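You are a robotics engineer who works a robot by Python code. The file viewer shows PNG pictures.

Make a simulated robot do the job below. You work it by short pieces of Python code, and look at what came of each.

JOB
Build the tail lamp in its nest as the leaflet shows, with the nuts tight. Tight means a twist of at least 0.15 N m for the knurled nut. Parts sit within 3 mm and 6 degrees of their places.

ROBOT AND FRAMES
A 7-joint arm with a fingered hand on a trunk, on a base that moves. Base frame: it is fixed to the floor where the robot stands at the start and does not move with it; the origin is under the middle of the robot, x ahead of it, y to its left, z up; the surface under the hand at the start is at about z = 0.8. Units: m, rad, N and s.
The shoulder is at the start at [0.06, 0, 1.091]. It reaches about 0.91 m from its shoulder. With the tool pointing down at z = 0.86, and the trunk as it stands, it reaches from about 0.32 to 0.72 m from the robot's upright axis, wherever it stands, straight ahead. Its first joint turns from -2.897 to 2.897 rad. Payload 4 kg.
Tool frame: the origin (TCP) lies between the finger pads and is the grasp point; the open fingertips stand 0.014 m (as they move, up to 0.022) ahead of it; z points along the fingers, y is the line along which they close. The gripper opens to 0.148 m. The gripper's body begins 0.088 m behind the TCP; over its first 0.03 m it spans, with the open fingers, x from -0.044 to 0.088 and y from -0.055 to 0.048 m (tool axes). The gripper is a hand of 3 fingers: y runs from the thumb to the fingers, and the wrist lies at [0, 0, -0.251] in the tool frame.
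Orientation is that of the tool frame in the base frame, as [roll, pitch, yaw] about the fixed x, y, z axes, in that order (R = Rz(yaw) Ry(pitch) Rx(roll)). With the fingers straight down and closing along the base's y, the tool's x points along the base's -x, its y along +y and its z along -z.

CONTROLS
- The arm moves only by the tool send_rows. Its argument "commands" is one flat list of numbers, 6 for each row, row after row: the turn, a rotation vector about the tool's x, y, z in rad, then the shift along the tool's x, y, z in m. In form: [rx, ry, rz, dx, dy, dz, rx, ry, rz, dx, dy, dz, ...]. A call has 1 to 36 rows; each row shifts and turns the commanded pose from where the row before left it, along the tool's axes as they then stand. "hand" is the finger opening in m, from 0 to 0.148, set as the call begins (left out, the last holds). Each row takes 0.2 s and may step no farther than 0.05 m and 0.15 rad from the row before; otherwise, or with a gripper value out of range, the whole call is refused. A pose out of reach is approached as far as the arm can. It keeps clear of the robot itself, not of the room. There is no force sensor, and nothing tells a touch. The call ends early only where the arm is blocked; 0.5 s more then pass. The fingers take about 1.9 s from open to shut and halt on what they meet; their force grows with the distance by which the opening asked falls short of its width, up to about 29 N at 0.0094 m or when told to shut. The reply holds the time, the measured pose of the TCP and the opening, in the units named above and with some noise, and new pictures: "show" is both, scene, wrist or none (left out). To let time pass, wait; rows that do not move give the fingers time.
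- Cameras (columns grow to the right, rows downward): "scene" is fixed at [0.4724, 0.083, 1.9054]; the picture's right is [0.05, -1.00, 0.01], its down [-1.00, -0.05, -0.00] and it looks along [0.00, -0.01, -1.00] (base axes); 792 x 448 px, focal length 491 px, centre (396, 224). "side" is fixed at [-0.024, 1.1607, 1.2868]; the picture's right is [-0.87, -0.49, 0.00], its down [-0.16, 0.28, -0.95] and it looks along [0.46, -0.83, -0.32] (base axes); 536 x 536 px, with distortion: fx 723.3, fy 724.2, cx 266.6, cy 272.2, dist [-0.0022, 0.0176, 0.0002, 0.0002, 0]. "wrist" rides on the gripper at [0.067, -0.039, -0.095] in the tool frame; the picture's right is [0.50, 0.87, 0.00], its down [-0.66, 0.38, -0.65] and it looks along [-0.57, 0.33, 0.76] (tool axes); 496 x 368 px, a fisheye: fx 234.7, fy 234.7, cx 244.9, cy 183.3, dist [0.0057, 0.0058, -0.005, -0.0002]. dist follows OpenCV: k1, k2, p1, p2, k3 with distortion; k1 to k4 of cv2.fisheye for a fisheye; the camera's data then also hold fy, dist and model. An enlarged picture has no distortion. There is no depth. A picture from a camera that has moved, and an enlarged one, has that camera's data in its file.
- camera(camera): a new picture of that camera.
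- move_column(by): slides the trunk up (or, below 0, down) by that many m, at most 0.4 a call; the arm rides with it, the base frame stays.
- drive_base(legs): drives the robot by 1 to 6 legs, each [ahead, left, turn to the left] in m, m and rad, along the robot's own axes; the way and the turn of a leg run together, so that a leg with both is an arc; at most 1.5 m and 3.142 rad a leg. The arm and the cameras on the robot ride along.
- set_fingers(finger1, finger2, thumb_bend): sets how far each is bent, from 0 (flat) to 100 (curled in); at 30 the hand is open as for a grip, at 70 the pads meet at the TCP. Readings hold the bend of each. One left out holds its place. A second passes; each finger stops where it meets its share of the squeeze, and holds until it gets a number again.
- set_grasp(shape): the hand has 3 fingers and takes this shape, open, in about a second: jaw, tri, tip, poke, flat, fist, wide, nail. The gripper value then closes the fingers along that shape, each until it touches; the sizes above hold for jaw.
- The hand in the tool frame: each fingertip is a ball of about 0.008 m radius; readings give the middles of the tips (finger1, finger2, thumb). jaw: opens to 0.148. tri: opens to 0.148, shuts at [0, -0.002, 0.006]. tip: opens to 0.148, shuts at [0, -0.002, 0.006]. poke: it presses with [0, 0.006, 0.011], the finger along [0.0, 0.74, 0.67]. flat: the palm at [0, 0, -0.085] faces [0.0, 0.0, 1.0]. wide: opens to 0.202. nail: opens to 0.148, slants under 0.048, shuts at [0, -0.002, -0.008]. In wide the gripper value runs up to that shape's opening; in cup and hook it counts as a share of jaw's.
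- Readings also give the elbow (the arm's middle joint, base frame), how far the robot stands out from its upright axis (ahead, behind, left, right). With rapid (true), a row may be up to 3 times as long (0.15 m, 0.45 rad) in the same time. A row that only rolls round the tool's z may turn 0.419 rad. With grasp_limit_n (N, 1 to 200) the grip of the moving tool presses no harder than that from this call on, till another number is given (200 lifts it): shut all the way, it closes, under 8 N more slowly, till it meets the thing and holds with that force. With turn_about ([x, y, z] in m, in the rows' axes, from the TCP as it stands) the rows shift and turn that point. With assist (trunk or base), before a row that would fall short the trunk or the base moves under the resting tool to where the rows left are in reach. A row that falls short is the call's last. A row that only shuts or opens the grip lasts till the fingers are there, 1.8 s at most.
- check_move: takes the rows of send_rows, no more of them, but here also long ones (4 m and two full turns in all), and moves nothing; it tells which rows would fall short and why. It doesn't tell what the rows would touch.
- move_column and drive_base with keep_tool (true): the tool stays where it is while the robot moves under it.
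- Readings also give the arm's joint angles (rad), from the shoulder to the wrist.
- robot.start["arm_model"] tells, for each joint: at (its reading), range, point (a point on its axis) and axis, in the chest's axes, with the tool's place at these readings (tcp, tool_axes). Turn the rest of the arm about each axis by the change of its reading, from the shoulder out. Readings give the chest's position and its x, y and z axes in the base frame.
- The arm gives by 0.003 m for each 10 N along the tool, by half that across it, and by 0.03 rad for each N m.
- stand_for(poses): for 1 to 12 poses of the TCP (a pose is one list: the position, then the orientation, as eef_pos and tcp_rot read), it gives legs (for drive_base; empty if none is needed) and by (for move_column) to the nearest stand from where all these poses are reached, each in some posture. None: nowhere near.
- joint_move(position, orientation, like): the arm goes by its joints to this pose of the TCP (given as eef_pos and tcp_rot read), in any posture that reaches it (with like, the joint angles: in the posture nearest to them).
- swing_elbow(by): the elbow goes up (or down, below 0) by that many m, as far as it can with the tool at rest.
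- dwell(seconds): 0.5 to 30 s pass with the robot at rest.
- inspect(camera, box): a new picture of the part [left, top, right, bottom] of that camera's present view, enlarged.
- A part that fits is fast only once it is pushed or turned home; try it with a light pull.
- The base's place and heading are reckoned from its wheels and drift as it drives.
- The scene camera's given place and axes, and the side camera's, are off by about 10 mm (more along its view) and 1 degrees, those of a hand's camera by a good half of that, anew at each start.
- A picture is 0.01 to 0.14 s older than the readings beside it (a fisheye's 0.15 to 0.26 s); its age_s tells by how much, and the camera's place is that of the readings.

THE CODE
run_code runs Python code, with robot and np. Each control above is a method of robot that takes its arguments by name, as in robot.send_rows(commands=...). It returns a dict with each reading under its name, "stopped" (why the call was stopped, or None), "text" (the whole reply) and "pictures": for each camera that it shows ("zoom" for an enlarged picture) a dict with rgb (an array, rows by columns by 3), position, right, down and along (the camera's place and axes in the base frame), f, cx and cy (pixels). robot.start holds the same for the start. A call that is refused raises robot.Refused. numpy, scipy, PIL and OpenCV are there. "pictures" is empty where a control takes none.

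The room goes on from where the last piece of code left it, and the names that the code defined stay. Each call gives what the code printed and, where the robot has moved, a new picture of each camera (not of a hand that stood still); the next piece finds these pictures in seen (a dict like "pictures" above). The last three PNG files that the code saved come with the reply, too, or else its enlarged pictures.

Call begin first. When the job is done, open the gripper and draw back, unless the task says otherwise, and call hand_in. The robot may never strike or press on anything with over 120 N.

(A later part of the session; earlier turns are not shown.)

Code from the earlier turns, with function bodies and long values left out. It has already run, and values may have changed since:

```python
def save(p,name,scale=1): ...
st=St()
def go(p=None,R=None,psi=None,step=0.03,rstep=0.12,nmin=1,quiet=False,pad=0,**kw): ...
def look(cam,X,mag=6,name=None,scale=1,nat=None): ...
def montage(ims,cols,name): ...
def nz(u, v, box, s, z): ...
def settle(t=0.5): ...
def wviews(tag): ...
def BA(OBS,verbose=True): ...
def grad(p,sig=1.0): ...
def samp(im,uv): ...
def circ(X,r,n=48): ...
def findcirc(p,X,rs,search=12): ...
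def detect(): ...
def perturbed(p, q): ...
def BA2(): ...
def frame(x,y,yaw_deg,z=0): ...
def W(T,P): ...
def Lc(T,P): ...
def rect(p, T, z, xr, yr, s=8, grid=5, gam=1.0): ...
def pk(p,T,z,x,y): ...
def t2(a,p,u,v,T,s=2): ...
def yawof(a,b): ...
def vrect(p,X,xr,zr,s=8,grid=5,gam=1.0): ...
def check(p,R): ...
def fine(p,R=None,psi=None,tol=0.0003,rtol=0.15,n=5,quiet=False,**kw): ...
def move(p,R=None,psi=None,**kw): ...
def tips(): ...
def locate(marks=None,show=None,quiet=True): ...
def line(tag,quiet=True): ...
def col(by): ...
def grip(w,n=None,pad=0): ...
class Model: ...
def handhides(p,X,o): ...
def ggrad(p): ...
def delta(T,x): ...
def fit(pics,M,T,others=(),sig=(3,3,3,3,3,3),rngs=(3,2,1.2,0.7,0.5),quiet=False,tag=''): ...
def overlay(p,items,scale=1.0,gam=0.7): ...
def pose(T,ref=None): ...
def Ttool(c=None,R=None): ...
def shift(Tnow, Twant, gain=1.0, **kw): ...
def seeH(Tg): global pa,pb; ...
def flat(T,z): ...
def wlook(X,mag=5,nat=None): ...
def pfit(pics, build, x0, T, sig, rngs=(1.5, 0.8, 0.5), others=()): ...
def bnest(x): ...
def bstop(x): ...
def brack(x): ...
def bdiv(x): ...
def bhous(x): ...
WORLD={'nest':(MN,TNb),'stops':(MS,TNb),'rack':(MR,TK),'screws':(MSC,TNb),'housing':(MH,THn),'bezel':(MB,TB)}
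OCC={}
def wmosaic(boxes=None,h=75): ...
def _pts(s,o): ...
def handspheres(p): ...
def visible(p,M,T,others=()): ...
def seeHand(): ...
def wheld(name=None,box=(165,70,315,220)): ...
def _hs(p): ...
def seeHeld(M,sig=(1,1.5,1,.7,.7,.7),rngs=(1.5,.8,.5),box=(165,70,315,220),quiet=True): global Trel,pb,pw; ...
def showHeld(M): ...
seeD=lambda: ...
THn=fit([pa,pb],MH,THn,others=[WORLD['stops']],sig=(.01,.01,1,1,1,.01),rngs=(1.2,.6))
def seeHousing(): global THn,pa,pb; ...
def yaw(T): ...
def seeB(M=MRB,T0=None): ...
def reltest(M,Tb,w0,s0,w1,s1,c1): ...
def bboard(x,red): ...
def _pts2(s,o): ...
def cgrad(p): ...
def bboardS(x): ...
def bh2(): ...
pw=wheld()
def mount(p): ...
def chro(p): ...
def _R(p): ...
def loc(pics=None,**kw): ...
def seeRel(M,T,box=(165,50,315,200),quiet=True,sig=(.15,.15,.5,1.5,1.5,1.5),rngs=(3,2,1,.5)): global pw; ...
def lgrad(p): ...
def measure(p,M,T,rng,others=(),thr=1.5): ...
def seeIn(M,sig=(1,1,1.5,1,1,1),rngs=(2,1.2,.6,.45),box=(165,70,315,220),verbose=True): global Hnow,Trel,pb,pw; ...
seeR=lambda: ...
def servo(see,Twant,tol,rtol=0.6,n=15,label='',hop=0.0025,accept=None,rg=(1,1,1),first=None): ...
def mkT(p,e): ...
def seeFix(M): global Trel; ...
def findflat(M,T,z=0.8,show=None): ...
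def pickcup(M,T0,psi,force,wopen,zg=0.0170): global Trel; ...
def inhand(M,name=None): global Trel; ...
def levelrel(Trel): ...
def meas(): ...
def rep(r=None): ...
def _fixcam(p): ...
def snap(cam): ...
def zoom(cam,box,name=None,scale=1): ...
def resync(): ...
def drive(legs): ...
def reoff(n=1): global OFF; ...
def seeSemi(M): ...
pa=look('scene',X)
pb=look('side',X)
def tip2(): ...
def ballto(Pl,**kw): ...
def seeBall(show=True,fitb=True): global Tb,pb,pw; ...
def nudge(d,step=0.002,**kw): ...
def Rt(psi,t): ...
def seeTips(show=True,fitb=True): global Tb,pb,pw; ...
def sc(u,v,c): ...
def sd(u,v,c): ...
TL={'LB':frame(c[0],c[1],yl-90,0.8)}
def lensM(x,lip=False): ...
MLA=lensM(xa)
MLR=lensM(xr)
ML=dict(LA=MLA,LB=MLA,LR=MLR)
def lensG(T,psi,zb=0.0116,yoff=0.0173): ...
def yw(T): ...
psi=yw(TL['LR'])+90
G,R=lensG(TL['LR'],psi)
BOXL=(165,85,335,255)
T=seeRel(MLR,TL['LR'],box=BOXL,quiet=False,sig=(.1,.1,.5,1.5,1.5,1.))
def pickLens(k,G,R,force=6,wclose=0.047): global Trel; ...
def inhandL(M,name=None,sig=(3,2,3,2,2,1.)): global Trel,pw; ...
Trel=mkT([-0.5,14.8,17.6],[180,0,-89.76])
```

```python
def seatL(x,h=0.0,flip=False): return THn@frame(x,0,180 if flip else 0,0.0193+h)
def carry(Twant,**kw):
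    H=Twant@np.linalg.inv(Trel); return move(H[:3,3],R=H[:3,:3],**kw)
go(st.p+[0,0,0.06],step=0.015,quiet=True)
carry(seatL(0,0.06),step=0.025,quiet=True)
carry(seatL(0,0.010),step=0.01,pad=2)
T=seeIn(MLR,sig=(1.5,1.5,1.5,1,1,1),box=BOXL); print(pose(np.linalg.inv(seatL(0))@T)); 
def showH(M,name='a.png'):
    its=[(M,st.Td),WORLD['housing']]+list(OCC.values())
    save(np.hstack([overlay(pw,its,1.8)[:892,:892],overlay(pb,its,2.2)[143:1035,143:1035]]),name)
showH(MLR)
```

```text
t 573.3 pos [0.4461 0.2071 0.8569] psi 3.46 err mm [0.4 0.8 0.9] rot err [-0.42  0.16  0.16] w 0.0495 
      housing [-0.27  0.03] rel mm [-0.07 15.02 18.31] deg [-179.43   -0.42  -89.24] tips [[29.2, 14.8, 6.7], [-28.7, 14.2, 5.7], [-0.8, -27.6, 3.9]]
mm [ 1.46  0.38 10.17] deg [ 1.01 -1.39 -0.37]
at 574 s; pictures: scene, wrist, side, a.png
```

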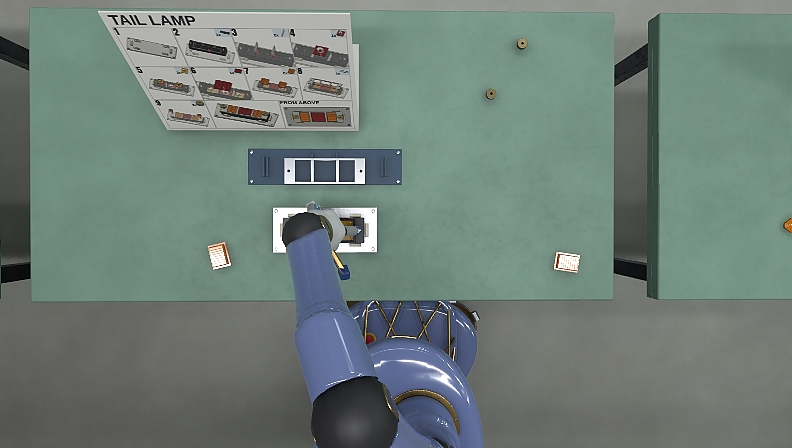

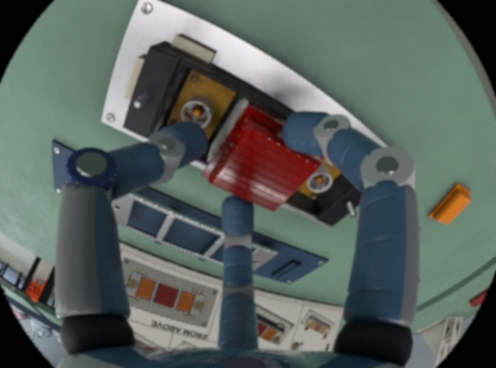

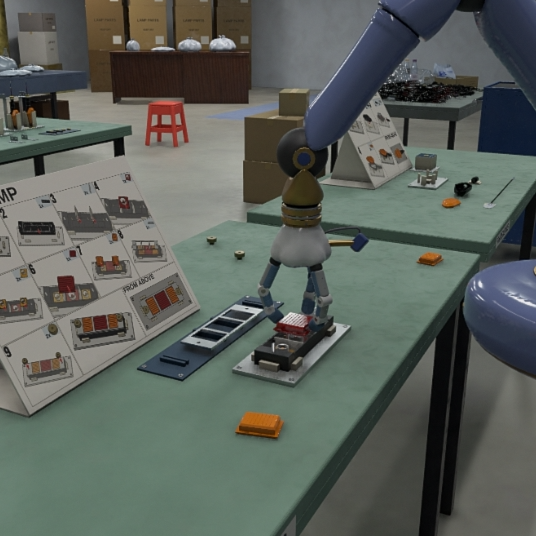

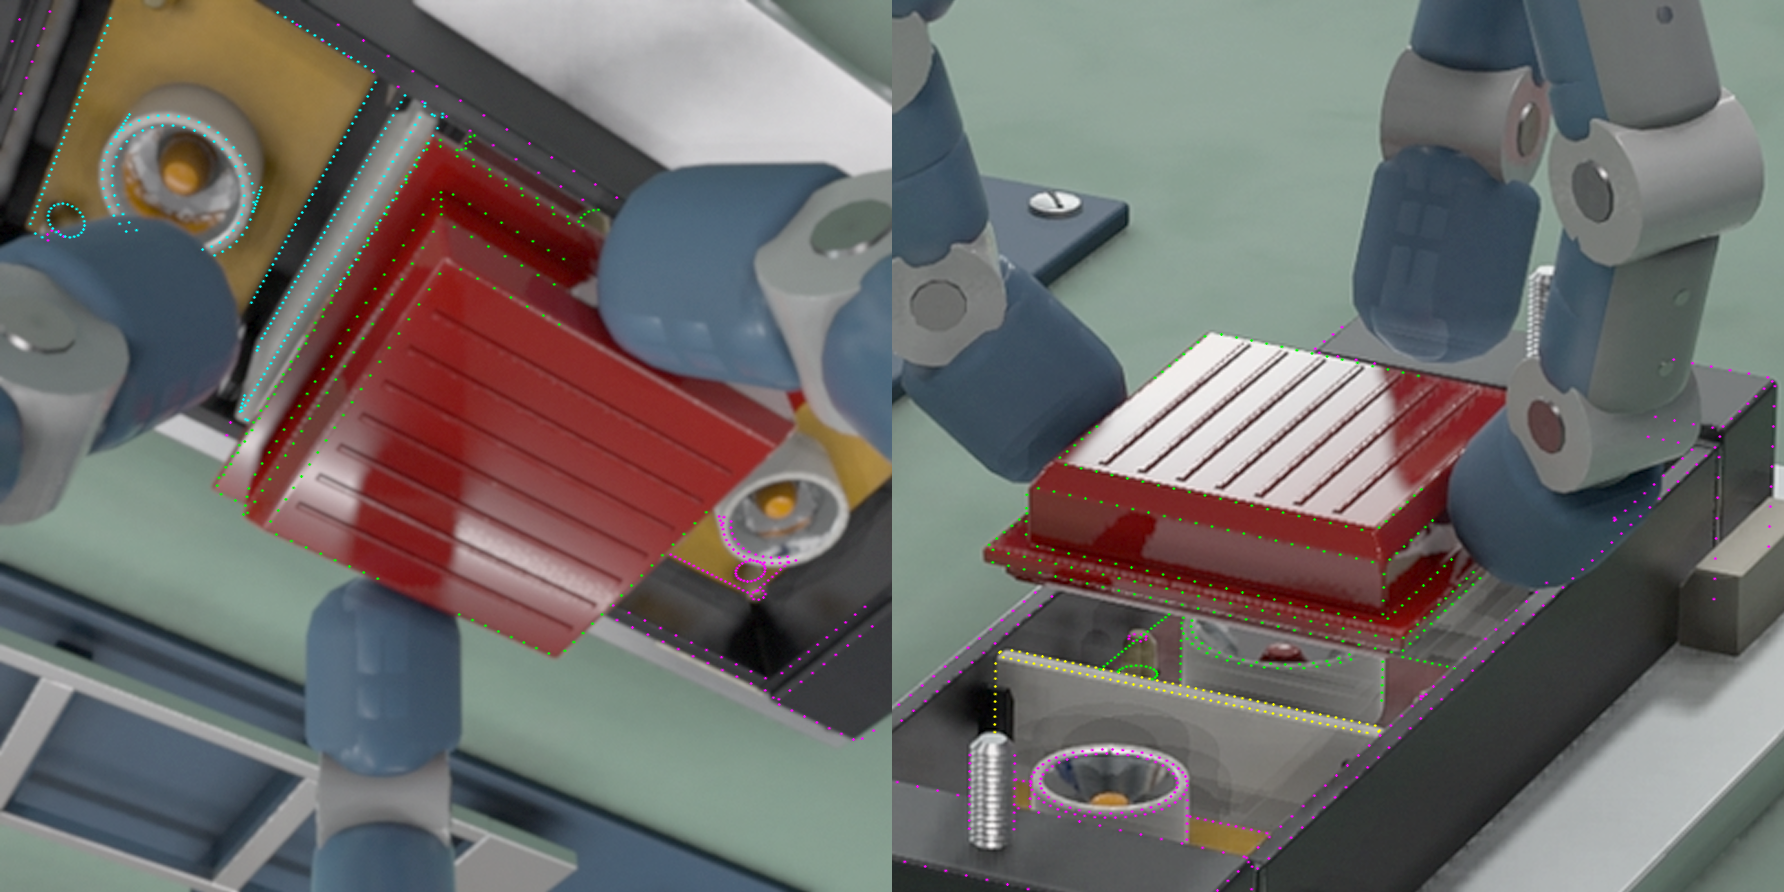

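```python
shift(T,seatL(0,0.0042),step=0.002,pad=2)
seeL=lambda M: seeIn(M,sig=(1,1,1,.7,.7,.7),rngs=(1.5,.9,.6,.45),box=BOXL)
T,ok=servo(lambda: seeL(MLR),seatL(0,0.004),[0.35,0.35,0.9],n=8,accept=lambda e,er: abs(e[0])<0.35 and abs(e[1])<0.35 and abs(e[2])<1 and abs(er[2])<0.45 and abs(er[:2]).max()<1.0)
showH(MLR)
```

```text
housing [-0.28  0.09] rel mm [ 0.15 15.12 18.21] deg [-179.75   -0.6   -88.65] tips [[29.2, 14.8, 6.7], [-28.7, 14.2, 5.7], [-0.8, -27.6, 3.9]]
 0 e mm [-0.28  0.02  0.08] deg [-0.25  0.29 -0.47] 
      housing [-0.24  0.08] rel mm [ 0.26 15.15 18.28] deg [-179.75   -0.69  -88.89] tips [[29.2, 14.8, 6.7], [-28.7, 14.2, 5.7], [-0.8, -27.6, 3.9]]
 1 e mm [ 0.37 -0.43  0.08] deg [-0.29  0.39 -0.26] 
      housing [-0.2   0.13] rel mm [ 0.34 15.14 18.23] deg [-179.83   -0.75  -88.96] tips [[29.2, 14.8, 6.7], [-28.7, 14.2, 5.7], [-0.8, -27.6, 3.9]]
 2 e mm [-0.04 -0.05  0.07] deg [ 0.1  -0.04 -0.17] OK
at 579 s; pictures: scene, wrist, side, a.png
```

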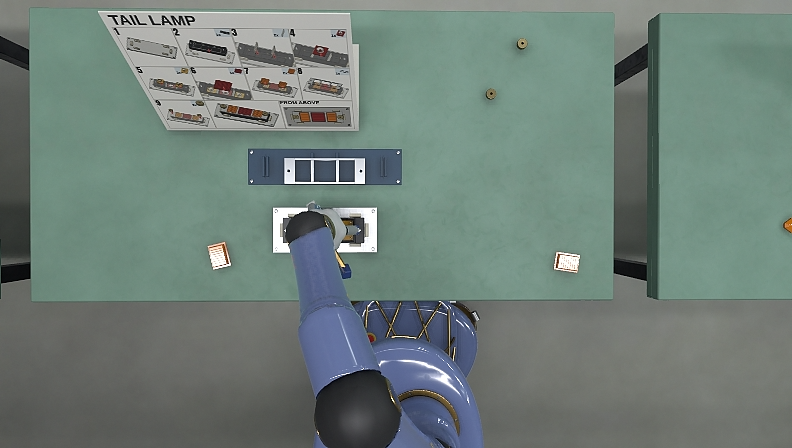

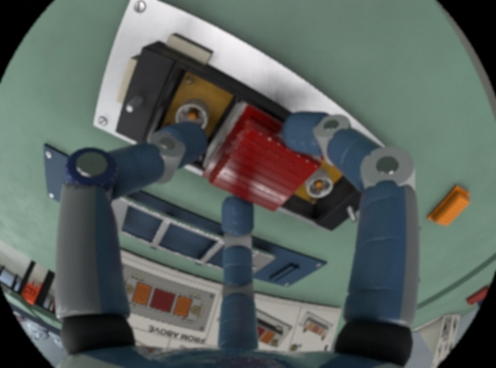

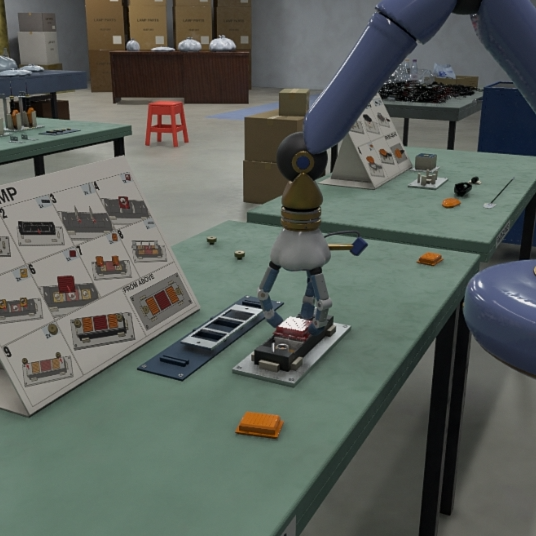

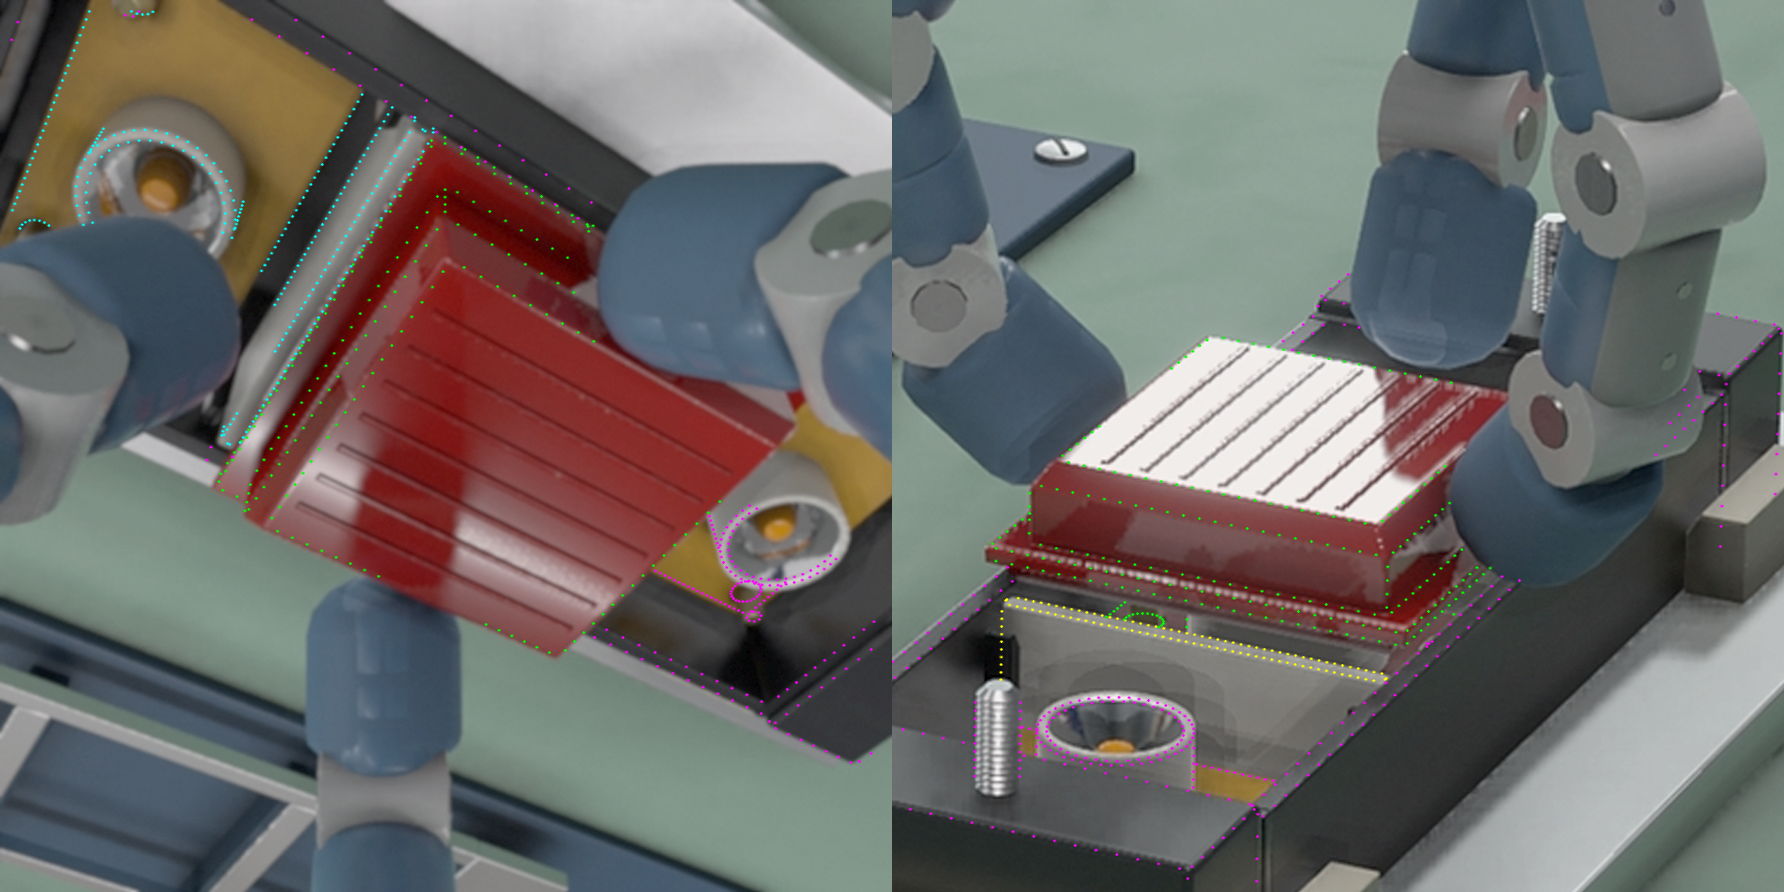

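```python
nudge((0,0,-4.1),step=0.001)
T=seeL(MLR); print(pose(np.linalg.inv(seatL(0))@T)); showH(MLR)
```

```text
housing [-0.2   0.13] rel mm [ 0.22 15.03 18.29] deg [-179.43   -0.66  -89.06] tips [[29.2, 14.8, 6.7], [-28.7, 14.2, 5.7], [-0.8, -27.6, 3.9]]
mm [-0.28 -0.43  0.59] deg [ 0.54 -0.15 -0.06]
at 581 s; pictures: scene, wrist, side, a.png
```

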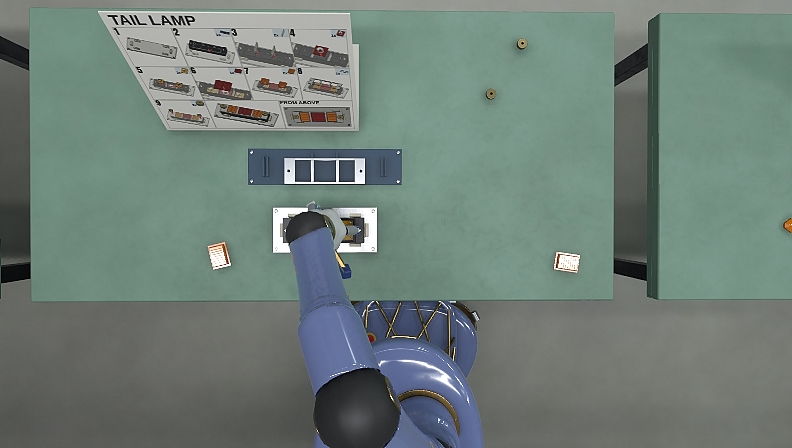

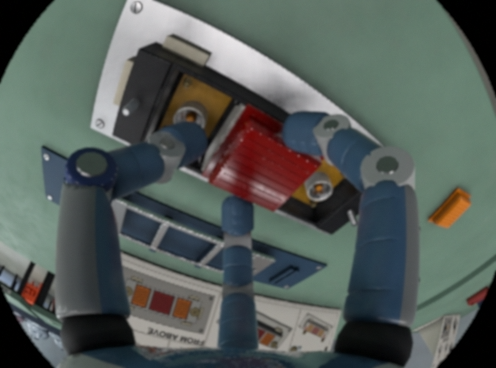

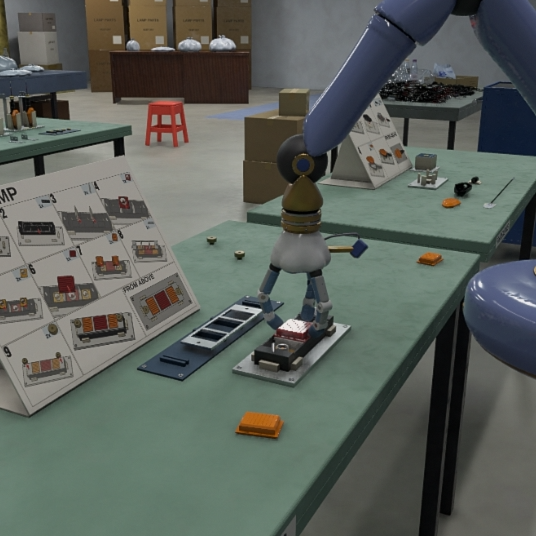

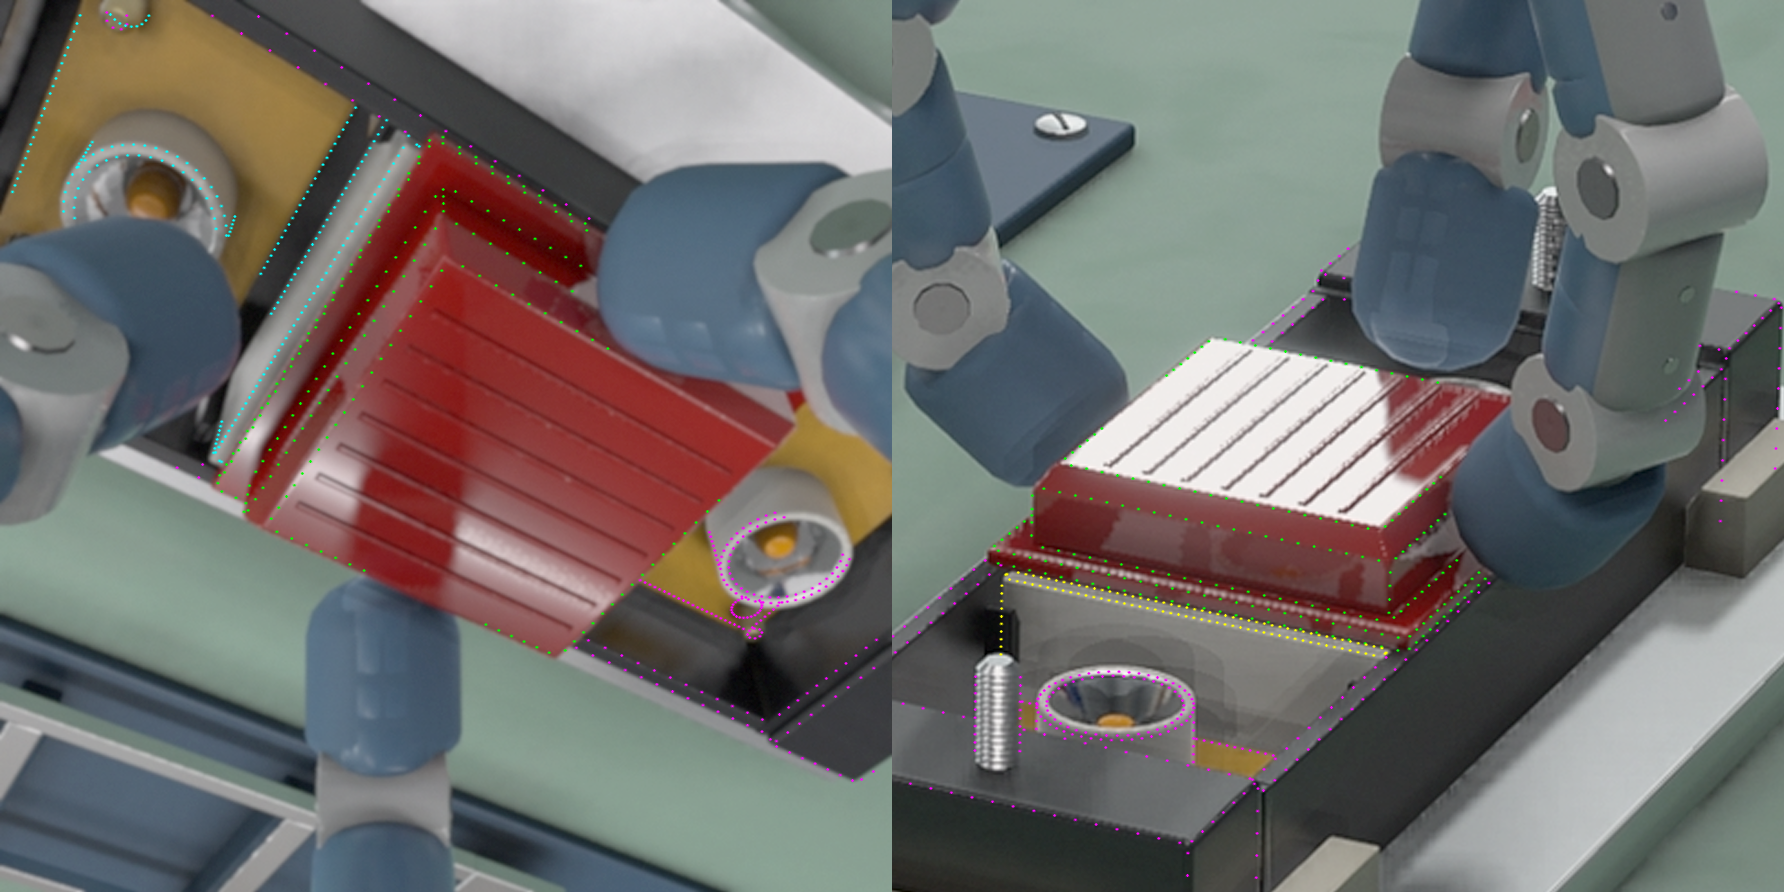

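```python
nudge((0.1,0.3,-0.7),step=0.001)
grip(0.064,8); settle(0.7); print(tips())
go(st.p+[0,0,0.03],step=0.006,pad=1,quiet=True)
go(st.p+[0,0,0.04],quiet=True)
psi=yw(TL['LA'])-90; print(psi)
G,R=lensG(TL['LA'],psi); print(check(G,R))
move(np.array([0.45,-0.05,0.92]),psi=-45,quiet=True,hand=0.066,grasp_limit_n=20)
move(G+[0,0,0.07],R=R,quiet=True); settle()
def seeAll(M,T,extra=()):
    global pa,pb
    seeHousing()
    Tn=fit([pa,pb],M,T,others=[WORLD['housing']]+list(extra),sig=(2,2,2,1,1,1),rngs=(2,1.2,.6,.45)); print('part',pose(np.linalg.inv(THn)@Tn)); return Tn
TLR=seeAll(MLR,seatL(0))
save(rect(pa,THn,0.024,(-100,100),(-40,40),7,gam=0.9,grid=0),'a.png'); save(overlay(pb,[(MLR,TLR),WORLD['housing']],2),'b.png')
```

```text
grip t 583.3 w 0.0632 [53.0, 53.0, 53.0] [[35.2, 19.3, 5.6], [-35.1, 20.5, 6.2], [-0.5, -39.3, 6.8]]
[[35.2, 19.3, 5.6], [-35.1, 20.5, 6.2], [-0.5, -39.3, 6.8]]
-95.68981049981808
every row is in reach
fingertips at the last pose, as now bent (base frame): [[0.406, -0.289, 0.813], [0.399, -0.359, 0.813], [0.343, -0.318, 0.813]]
housing mm [-0.4  -0.34  0.01] deg [-0.    0.    0.05]
 fit n 625 med 0.15 d deg [ 0.36 -0.27 -0.02] mm [-0.85  0.52  0.36] sd [0.1  0.1  0.08] [0.04 0.03 0.04]
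part mm [-0.85  0.51 19.66] deg [ 0.36 -0.26 -0.03]
at 591 s; pictures: scene, wrist, side, a.png, b.png
```

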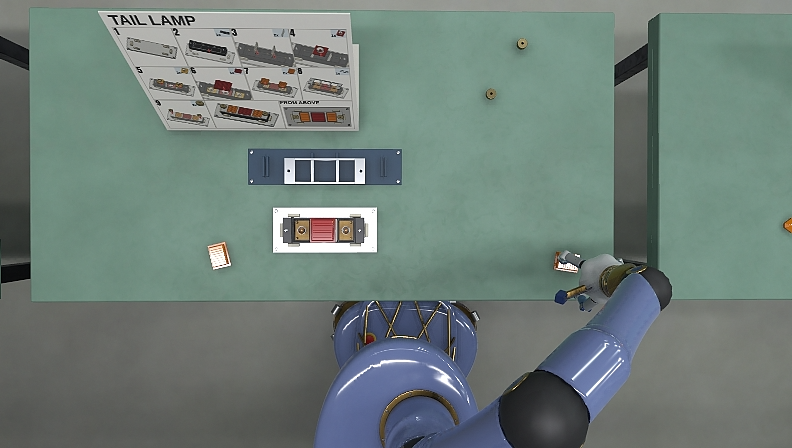

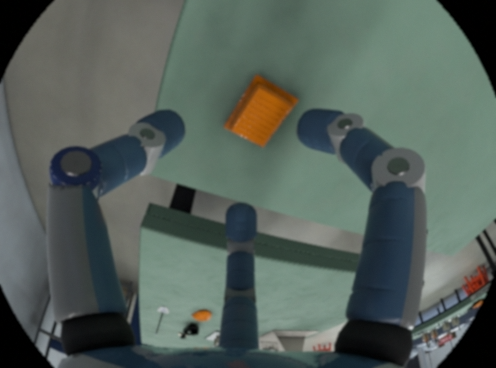

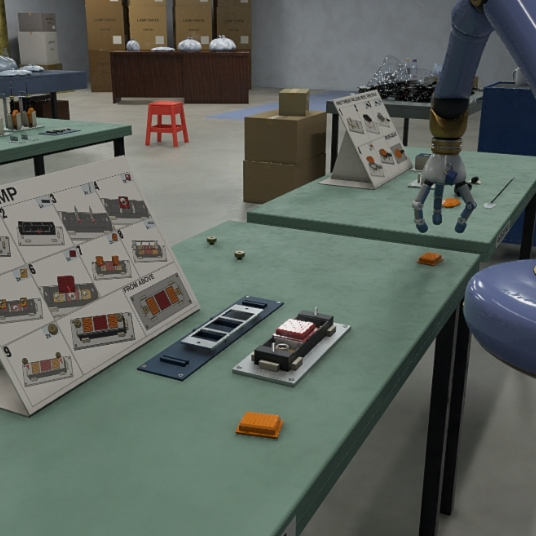

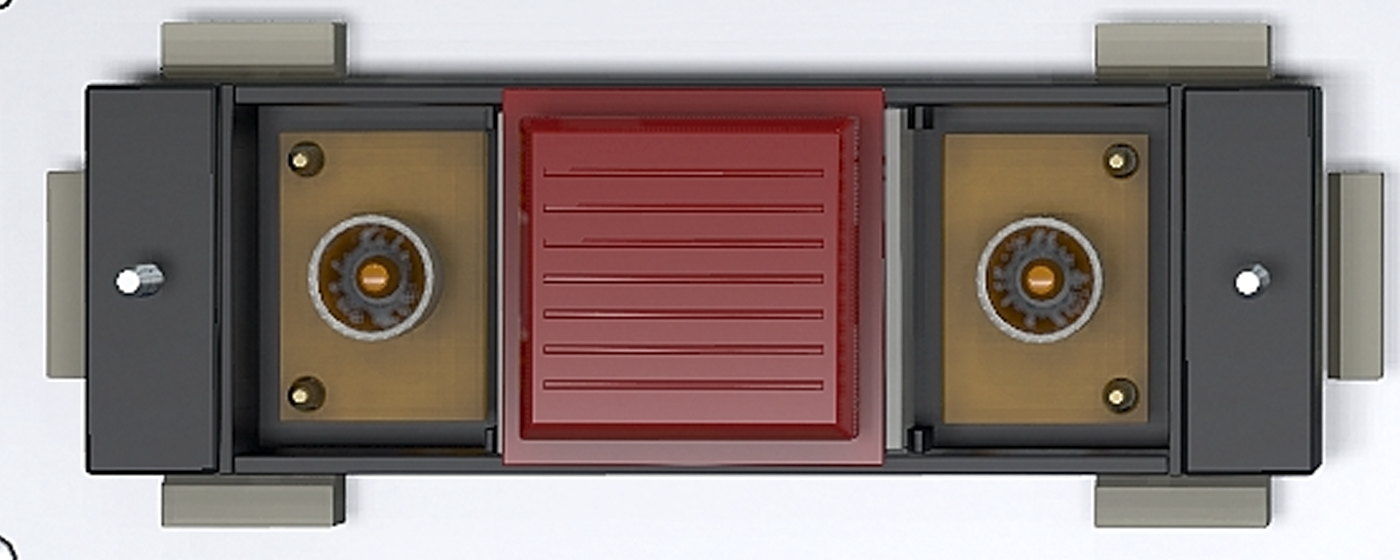

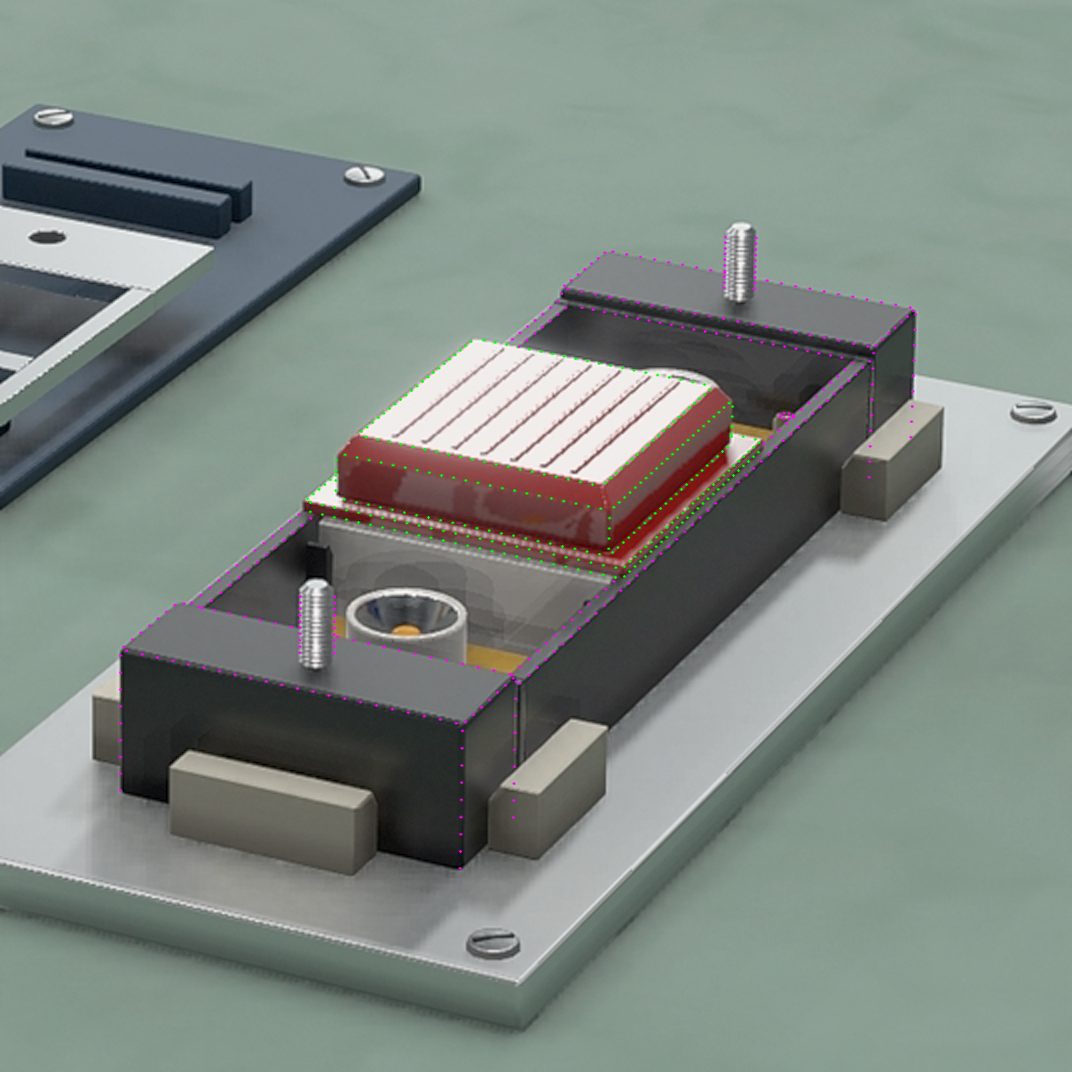

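```python
OCC['redlens']=(MLR,TLR)
for k in ('divR','divL','redboard'): OCC.pop(k,None)
move(G+[0,0,0.022],R=R,step=0.012,pad=2); settle()
T=seeRel(MLA,TL['LA'],box=BOXL,quiet=False,sig=(.1,.1,.5,1.5,1.5,1.)); print(pose(T))
save(overlay(pw,[(MLA,st.Ta)],1.5),'b.png')
d=np.linalg.norm(T[:3,3]-st.p); print(d)
assert d<0.004
pickLens('LA',G,R)
Trel[:3,3]+=[0,-0.0028,0.0003]
go(st.p+[0,0,0.015],step=0.003,pad=1); inhandL(MLA,sig=(2,2,3,1.5,1.5,1)); inhandL(MLA,'a.png',sig=(2,2,3,1,1,1))
```

```text
t 592.7 pos [ 0.3836 -0.322   0.8405] psi -95.66 err mm [ 0.8 -1.   1. ] rot err [0.01 0.15 0.03] w 0.065 
 fit n 210 med 0.11 d deg [ 0.01 -0.07  0.02] mm [-0.43  1.56  0.48] sd [0.1  0.1  0.12] [0.07 0.1  0.2 ]
mm [ 385.63 -323.19  838.61] deg [-179.72   -0.07   84.2 ]
0.003717633306094813
   read z 0.8204
 0 e mm [-0.15 -0.43 -1.34] deg [-0.31  0.04  0.05] 
   read z 0.8193
 1 e mm [-0.18 -0.33 -0.09] deg [-0.32  0.02  0.07] OK
before mm [ 0.2  17.54 17.69] deg [179.98  -0.32  89.93]
grip t 598.8 w 0.0469 [57.0, 57.0, 57.0] [[29.0, 15.1, 5.5], [-28.9, 15.1, 5.9], [-0.8, -29.0, 6.0]]
0.0479 [56.0, 56.0, 57.0] [[27.9, 17.0, 6.6], [-29.1, 16.3, 6.1], [0.1, -32.3, 6.6]]
t 601.6 pos [ 0.3803 -0.3207  0.8344] psi -95.32 err mm [ 0.1 -2.   1.3] rot err [0.07 0.01 0.21] w 0.0471 
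 fit n 186 med 0.08 d deg [-1.62 -1.04  0.17] mm [ 0.88 -0.03 -2.07] sd [0.41 0.3  0.16] [0.12 0.2  0.23]
in hand mm [ 0.17 15.61 20.07] deg [178.36   0.72  89.74] [[28.2, 16.0, 6.4], [-28.6, 15.7, 5.2], [0.1, -32.3, 6.6]]
 fit n 170 med 0.07 d deg [0.42 0.09 0.01] mm [-0.07 -0.16 -0.07] sd [0.43 0.3  0.17] [0.12 0.2  0.27]
in hand mm [ 0.01 15.54 20.13] deg [178.78   0.63  89.73] [[21.9, 15.0, 3.3], [-21.6, 15.8, 3.7], [0.1, -32.3, 6.6]]
at 603 s; pictures: scene, wrist, side, b.png, a.png
```

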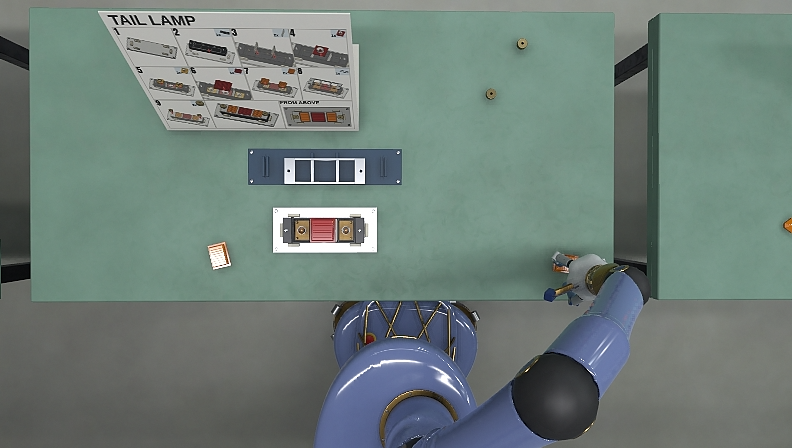

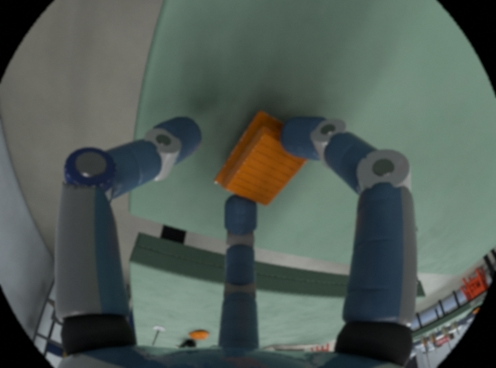

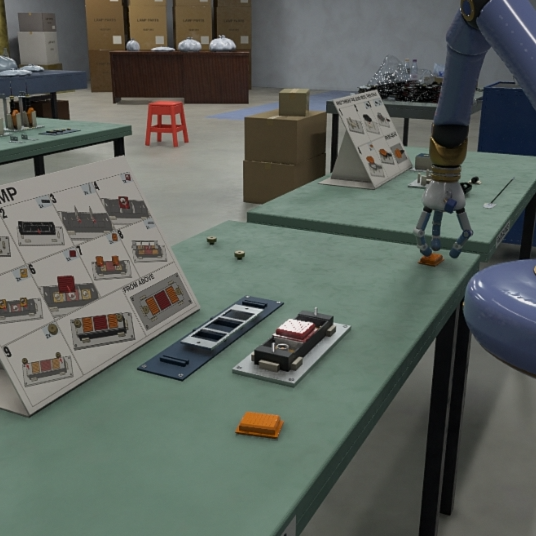

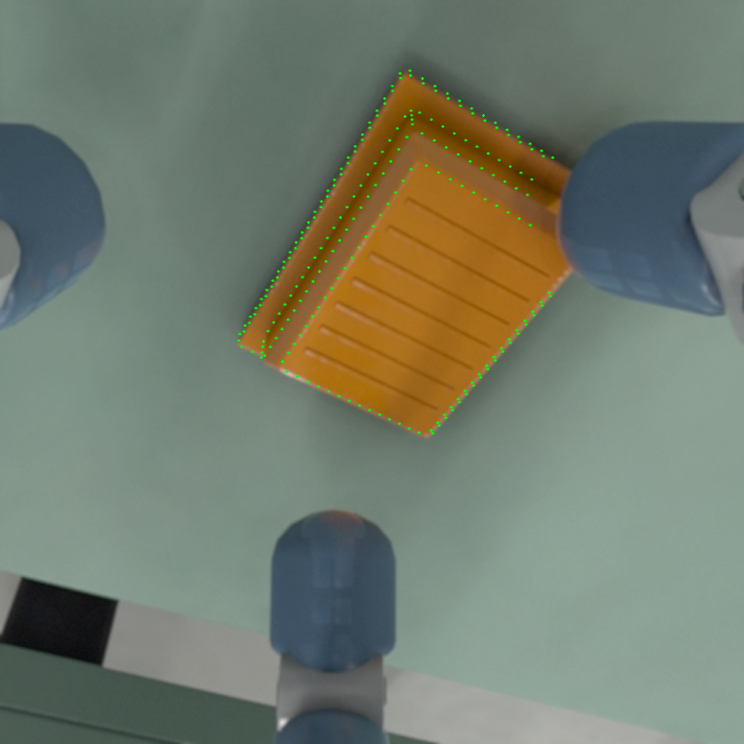

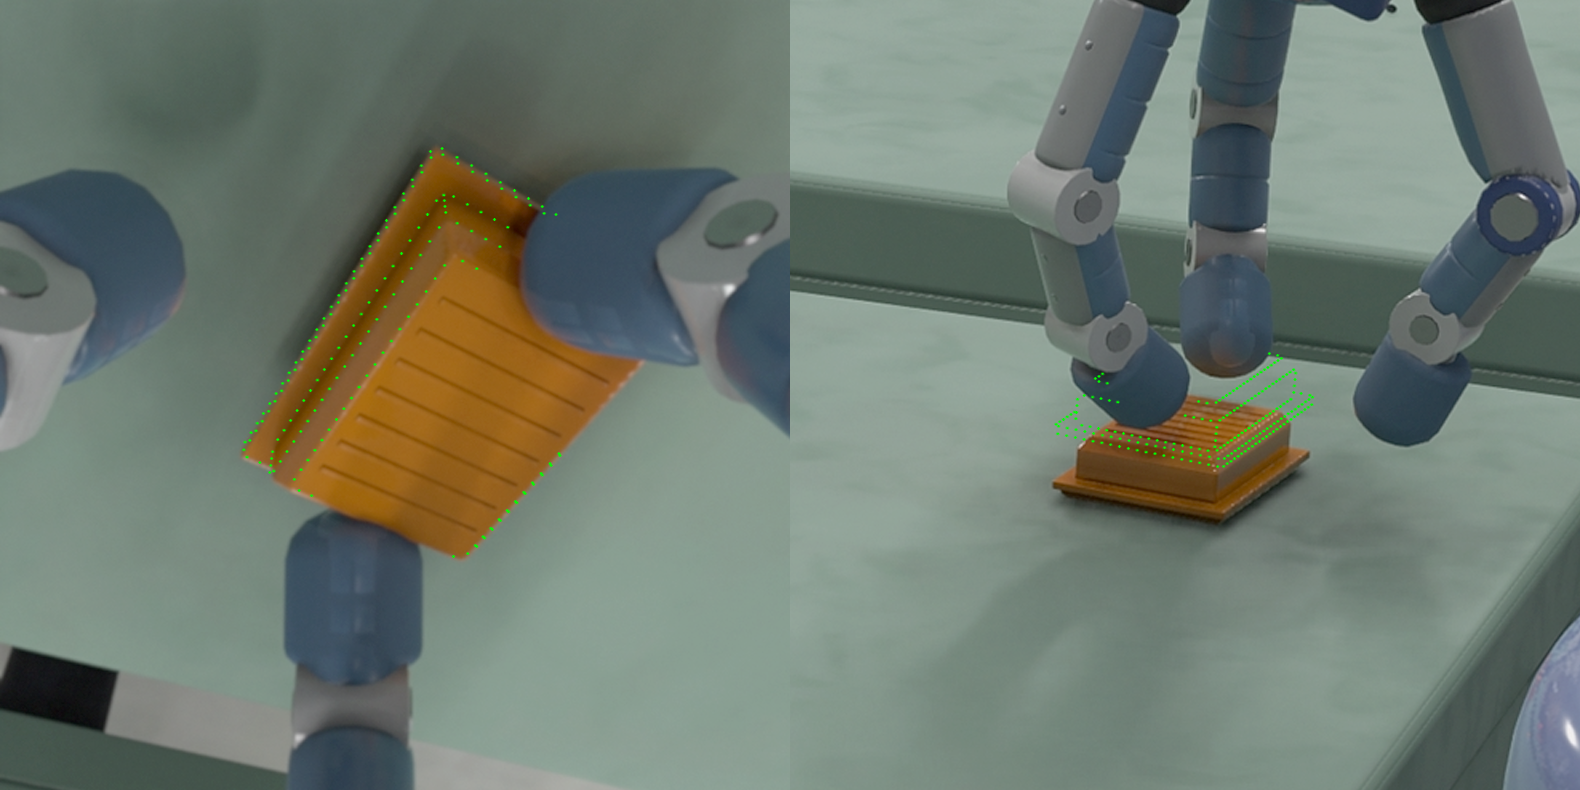

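```python
go(st.p+[0,0,0.05],step=0.01,quiet=True,hand=0.066,grasp_limit_n=20)
move(np.array([0.47,-0.22,0.90]),quiet=True); settle()
old=TL['LA'].copy()
PSa=(look('scene',old[:3,3]),look('side',old[:3,3]))
TL['LA']=fit(PSa,MLA,old,sig=(.01,.01,3,3,3,.01),rngs=(4,3,2,1,.5)); print(pose(TL['LA']))
save(np.hstack([overlay(PSa[0],[(MLA,TL['LA'])],2.5)[260:860,690:1290],overlay(PSa[1],[(MLA,TL['LA'])],1.5)[102:702,102:702]]),'a.png')
for b in (50,53,56,58,60):
    st.r=robot.set_fingers(finger1=b,finger2=b,thumb_bend=45); settle(0.5); print(b,st.r['bend'],st.r['gripper_width'],tips())
```

```text
fit n 255 med 0.12 d deg [-0.   -0.    1.93] mm [-3.62  1.53  0.  ] sd [0.01 0.01 0.14] [0.05 0.11 0.01]
mm [ 396.55 -320.8   800.  ] deg [-0.   -0.   -3.76]
50 [50.0, 50.0, 45.0] 0.0705 [[38.9, 22.0, 5.8], [-38.8, 22.1, 5.5], [-0.6, -53.9, 5.8]]
53 [53.0, 53.0, 45.0] 0.0666 [[34.5, 20.6, 5.9], [-33.8, 20.2, 5.6], [-0.6, -53.9, 5.8]]
56 [56.0, 56.0, 45.0] 0.0617 [[29.0, 16.9, 5.9], [-29.1, 17.4, 5.5], [-0.6, -53.9, 5.8]]
58 [57.0, 57.0, 45.0] 0.06 [[28.4, 16.2, 5.9], [-28.2, 15.1, 6.0], [-0.6, -53.9, 5.8]]
60 [60.0, 60.0, 45.0] 0.0561 [[22.7, 13.4, 5.6], [-23.4, 13.0, 6.2], [-0.6, -53.9, 5.8]]
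at 613 s; pictures: scene, wrist, side, a.png
```

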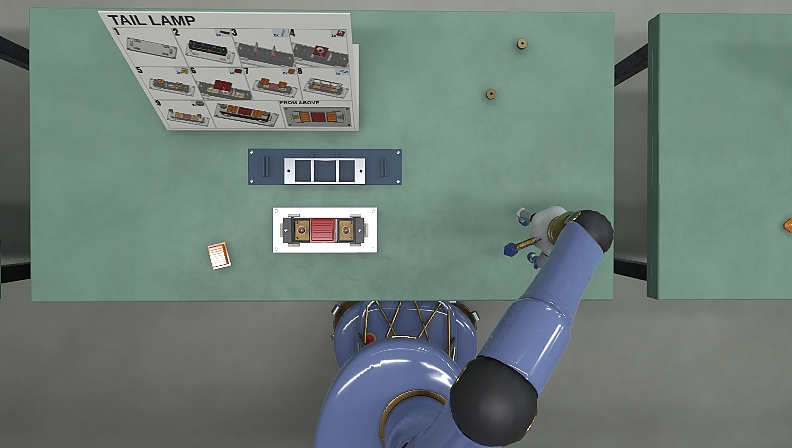

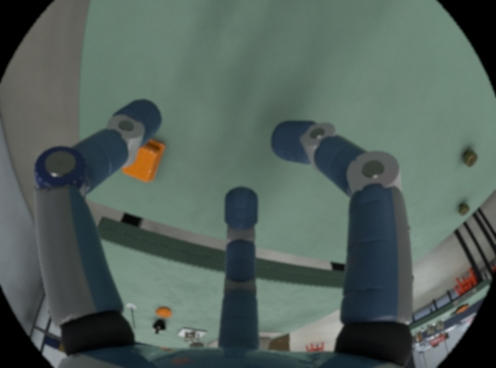

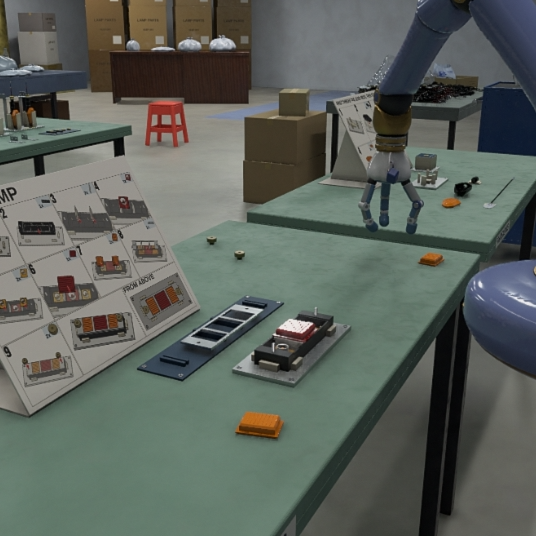

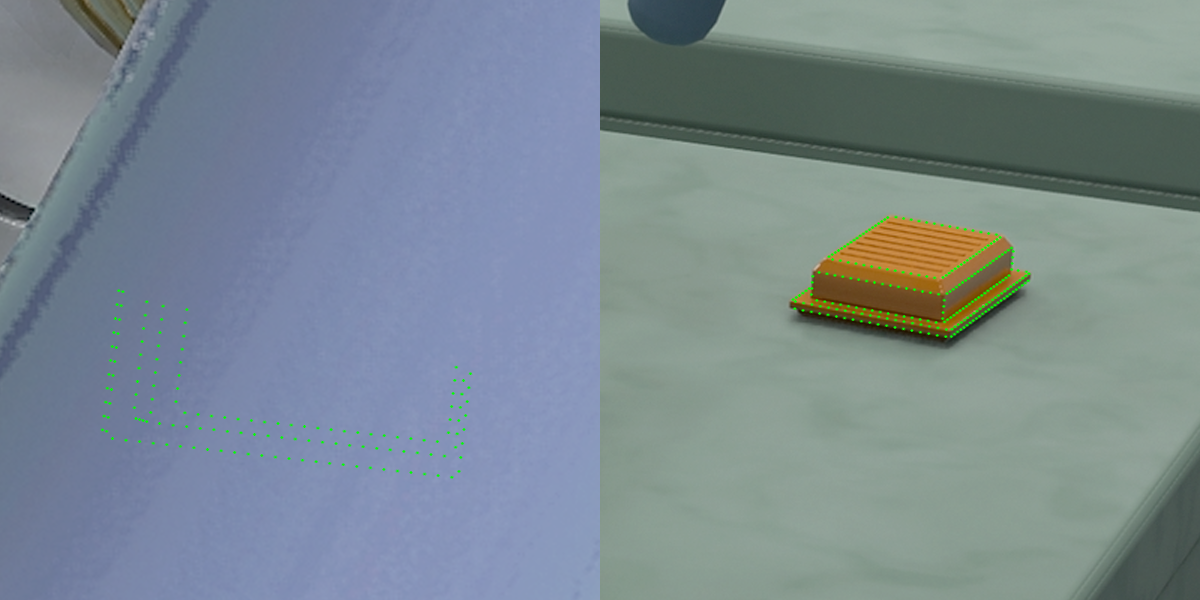

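```python
def fingers(f1,f2,th=None,n=None):
    if n is not None: go(quiet=True,grasp_limit_n=n)
    kw={} if th is None else dict(thumb_bend=th)
    st.r=robot.set_fingers(finger1=f1,finger2=f2,**kw); settle(0.7); print('fingers',st.r['bend'],tips())
fingers(52,52,46)
def downLens(k,psi,zb=0.0110,yoff=0.0168):
    global Trel
    M=ML[k]; T0=TL[k]; G,R=lensG(T0,psi,zb,yoff)
    move(G+[0,0,0.06],R=R,quiet=True); move(G+[0,0,0.022],R=R,step=0.012,pad=2,quiet=True); settle()
    T=seeRel(M,T0,box=BOXL,quiet=False,sig=(.1,.1,1,1.5,1.5,1.)); assert np.linalg.norm(T[:3,3]-st.p)<0.006
    shift(T,Ttool(G+[0,0,0.0005],R),step=0.004,pad=2)
    def see():
        settle(0.5); T=seeRel(M,T0,sig=(.1,.1,.5,1.5,1.5,.8),rngs=(3,2,1,.6,.45),box=BOXL); print('   read z',st.r['eef_pos'][2]); return T
    T,ok=servo(see,Ttool(G,R),[0.7,1.2,0.5],rtol=1.5,n=8,rg=(0,0,0))
    Trel=np.linalg.inv(T)@T0; print('before',pose(Trel))
downLens('LA',yw(TL['LA'])-90)
s0=look('side',TL['LA'][:3,3]+[0,0,0.01]); w0=pw
fingers(60,60,None,2.5); settle(1.0); print(tips())
s1=look('side',TL['LA'][:3,3]+[0,0,0.01])
Trel[:3,3]+=[0,-0.001,0]
inhandL(MLA,sig=(2,2,3,1.5,1.5,1))
save(np.hstack([s0['rgb'][130:400,100:440],s1['rgb'][130:400,100:440]]),'b.png',2.5)
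go(st.p+[0,0,0.005],step=0.002,pad=1); inhandL(MLA,sig=(2,2,3,1.5,1.5,1)); settle(2); inhandL(MLA,'a.png',sig=(2,2,3,1,1,1))
```

```text
fingers [52.0, 52.0, 46.0] [[35.9, 20.2, 6.0], [-34.9, 20.8, 5.7], [0.1, -52.3, 5.9]]
 fit n 221 med 0.13 d deg [-0.01 -0.06 -0.14] mm [-0.68  1.11  0.71] sd [0.1  0.1  0.12] [0.07 0.11 0.19]
   read z 0.8202
 0 e mm [-1.53  0.75 -1.34] deg [-0.05  0.19 -0.08] 
   read z 0.8188
 1 e mm [-0.01 -0.09  0.01] deg [-0.02  0.12 -0.01] OK
before mm [-0.03 16.89 16.89] deg [179.88  -0.01  90.01]
fingers [55.0, 56.0, 46.0] [[29.5, 17.2, 6.9], [-29.4, 16.4, 7.1], [0.1, -52.3, 5.9]]
[[29.5, 17.2, 6.9], [-29.4, 16.4, 7.1], [0.1, -52.3, 5.9]]
 fit n 170 med 0.09 d deg [-0.78 -0.86 -1.18] mm [-0.24  0.45 -0.41] sd [0.38 0.34 0.19] [0.15 0.23 0.26]
in hand mm [ 0.42 15.65 17.3 ] deg [179.11   0.86  91.18] [[29.5, 17.2, 6.9], [-29.4, 16.4, 7.1], [0.1, -52.3, 5.9]]
t 625.8 pos [ 0.3796 -0.3185  0.8243] psi -93.94 err mm [ 1.4 -1.3  2.1] rot err [ 0.15  0.03 -0.17] w 0.0606 
 fit n 165 med 0.07 d deg [ 0.19 -0.04  0.21] mm [ 0.23 -0.18 -0.29] sd [0.4  0.3  0.18] [0.12 0.2  0.24]
in hand mm [ 0.23 15.88 17.58] deg [179.29   0.89  90.97] [[29.5, 17.2, 6.9], [-29.4, 16.4, 7.1], [0.1, -52.3, 5.9]]
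 fit n 164 med 0.06 d deg [-0.03 -0.08 -0.02] mm [ 0.04 -0.04 -0.05] sd [0.39 0.3  0.17] [0.12 0.2  0.23]
in hand mm [ 0.19 15.92 17.63] deg [179.26   0.97  90.99] [[29.5, 17.2, 6.9], [-29.4, 16.4, 7.1], [0.1, -52.3, 5.9]]
at 629 s; pictures: scene, wrist, side, b.png, a.png
```

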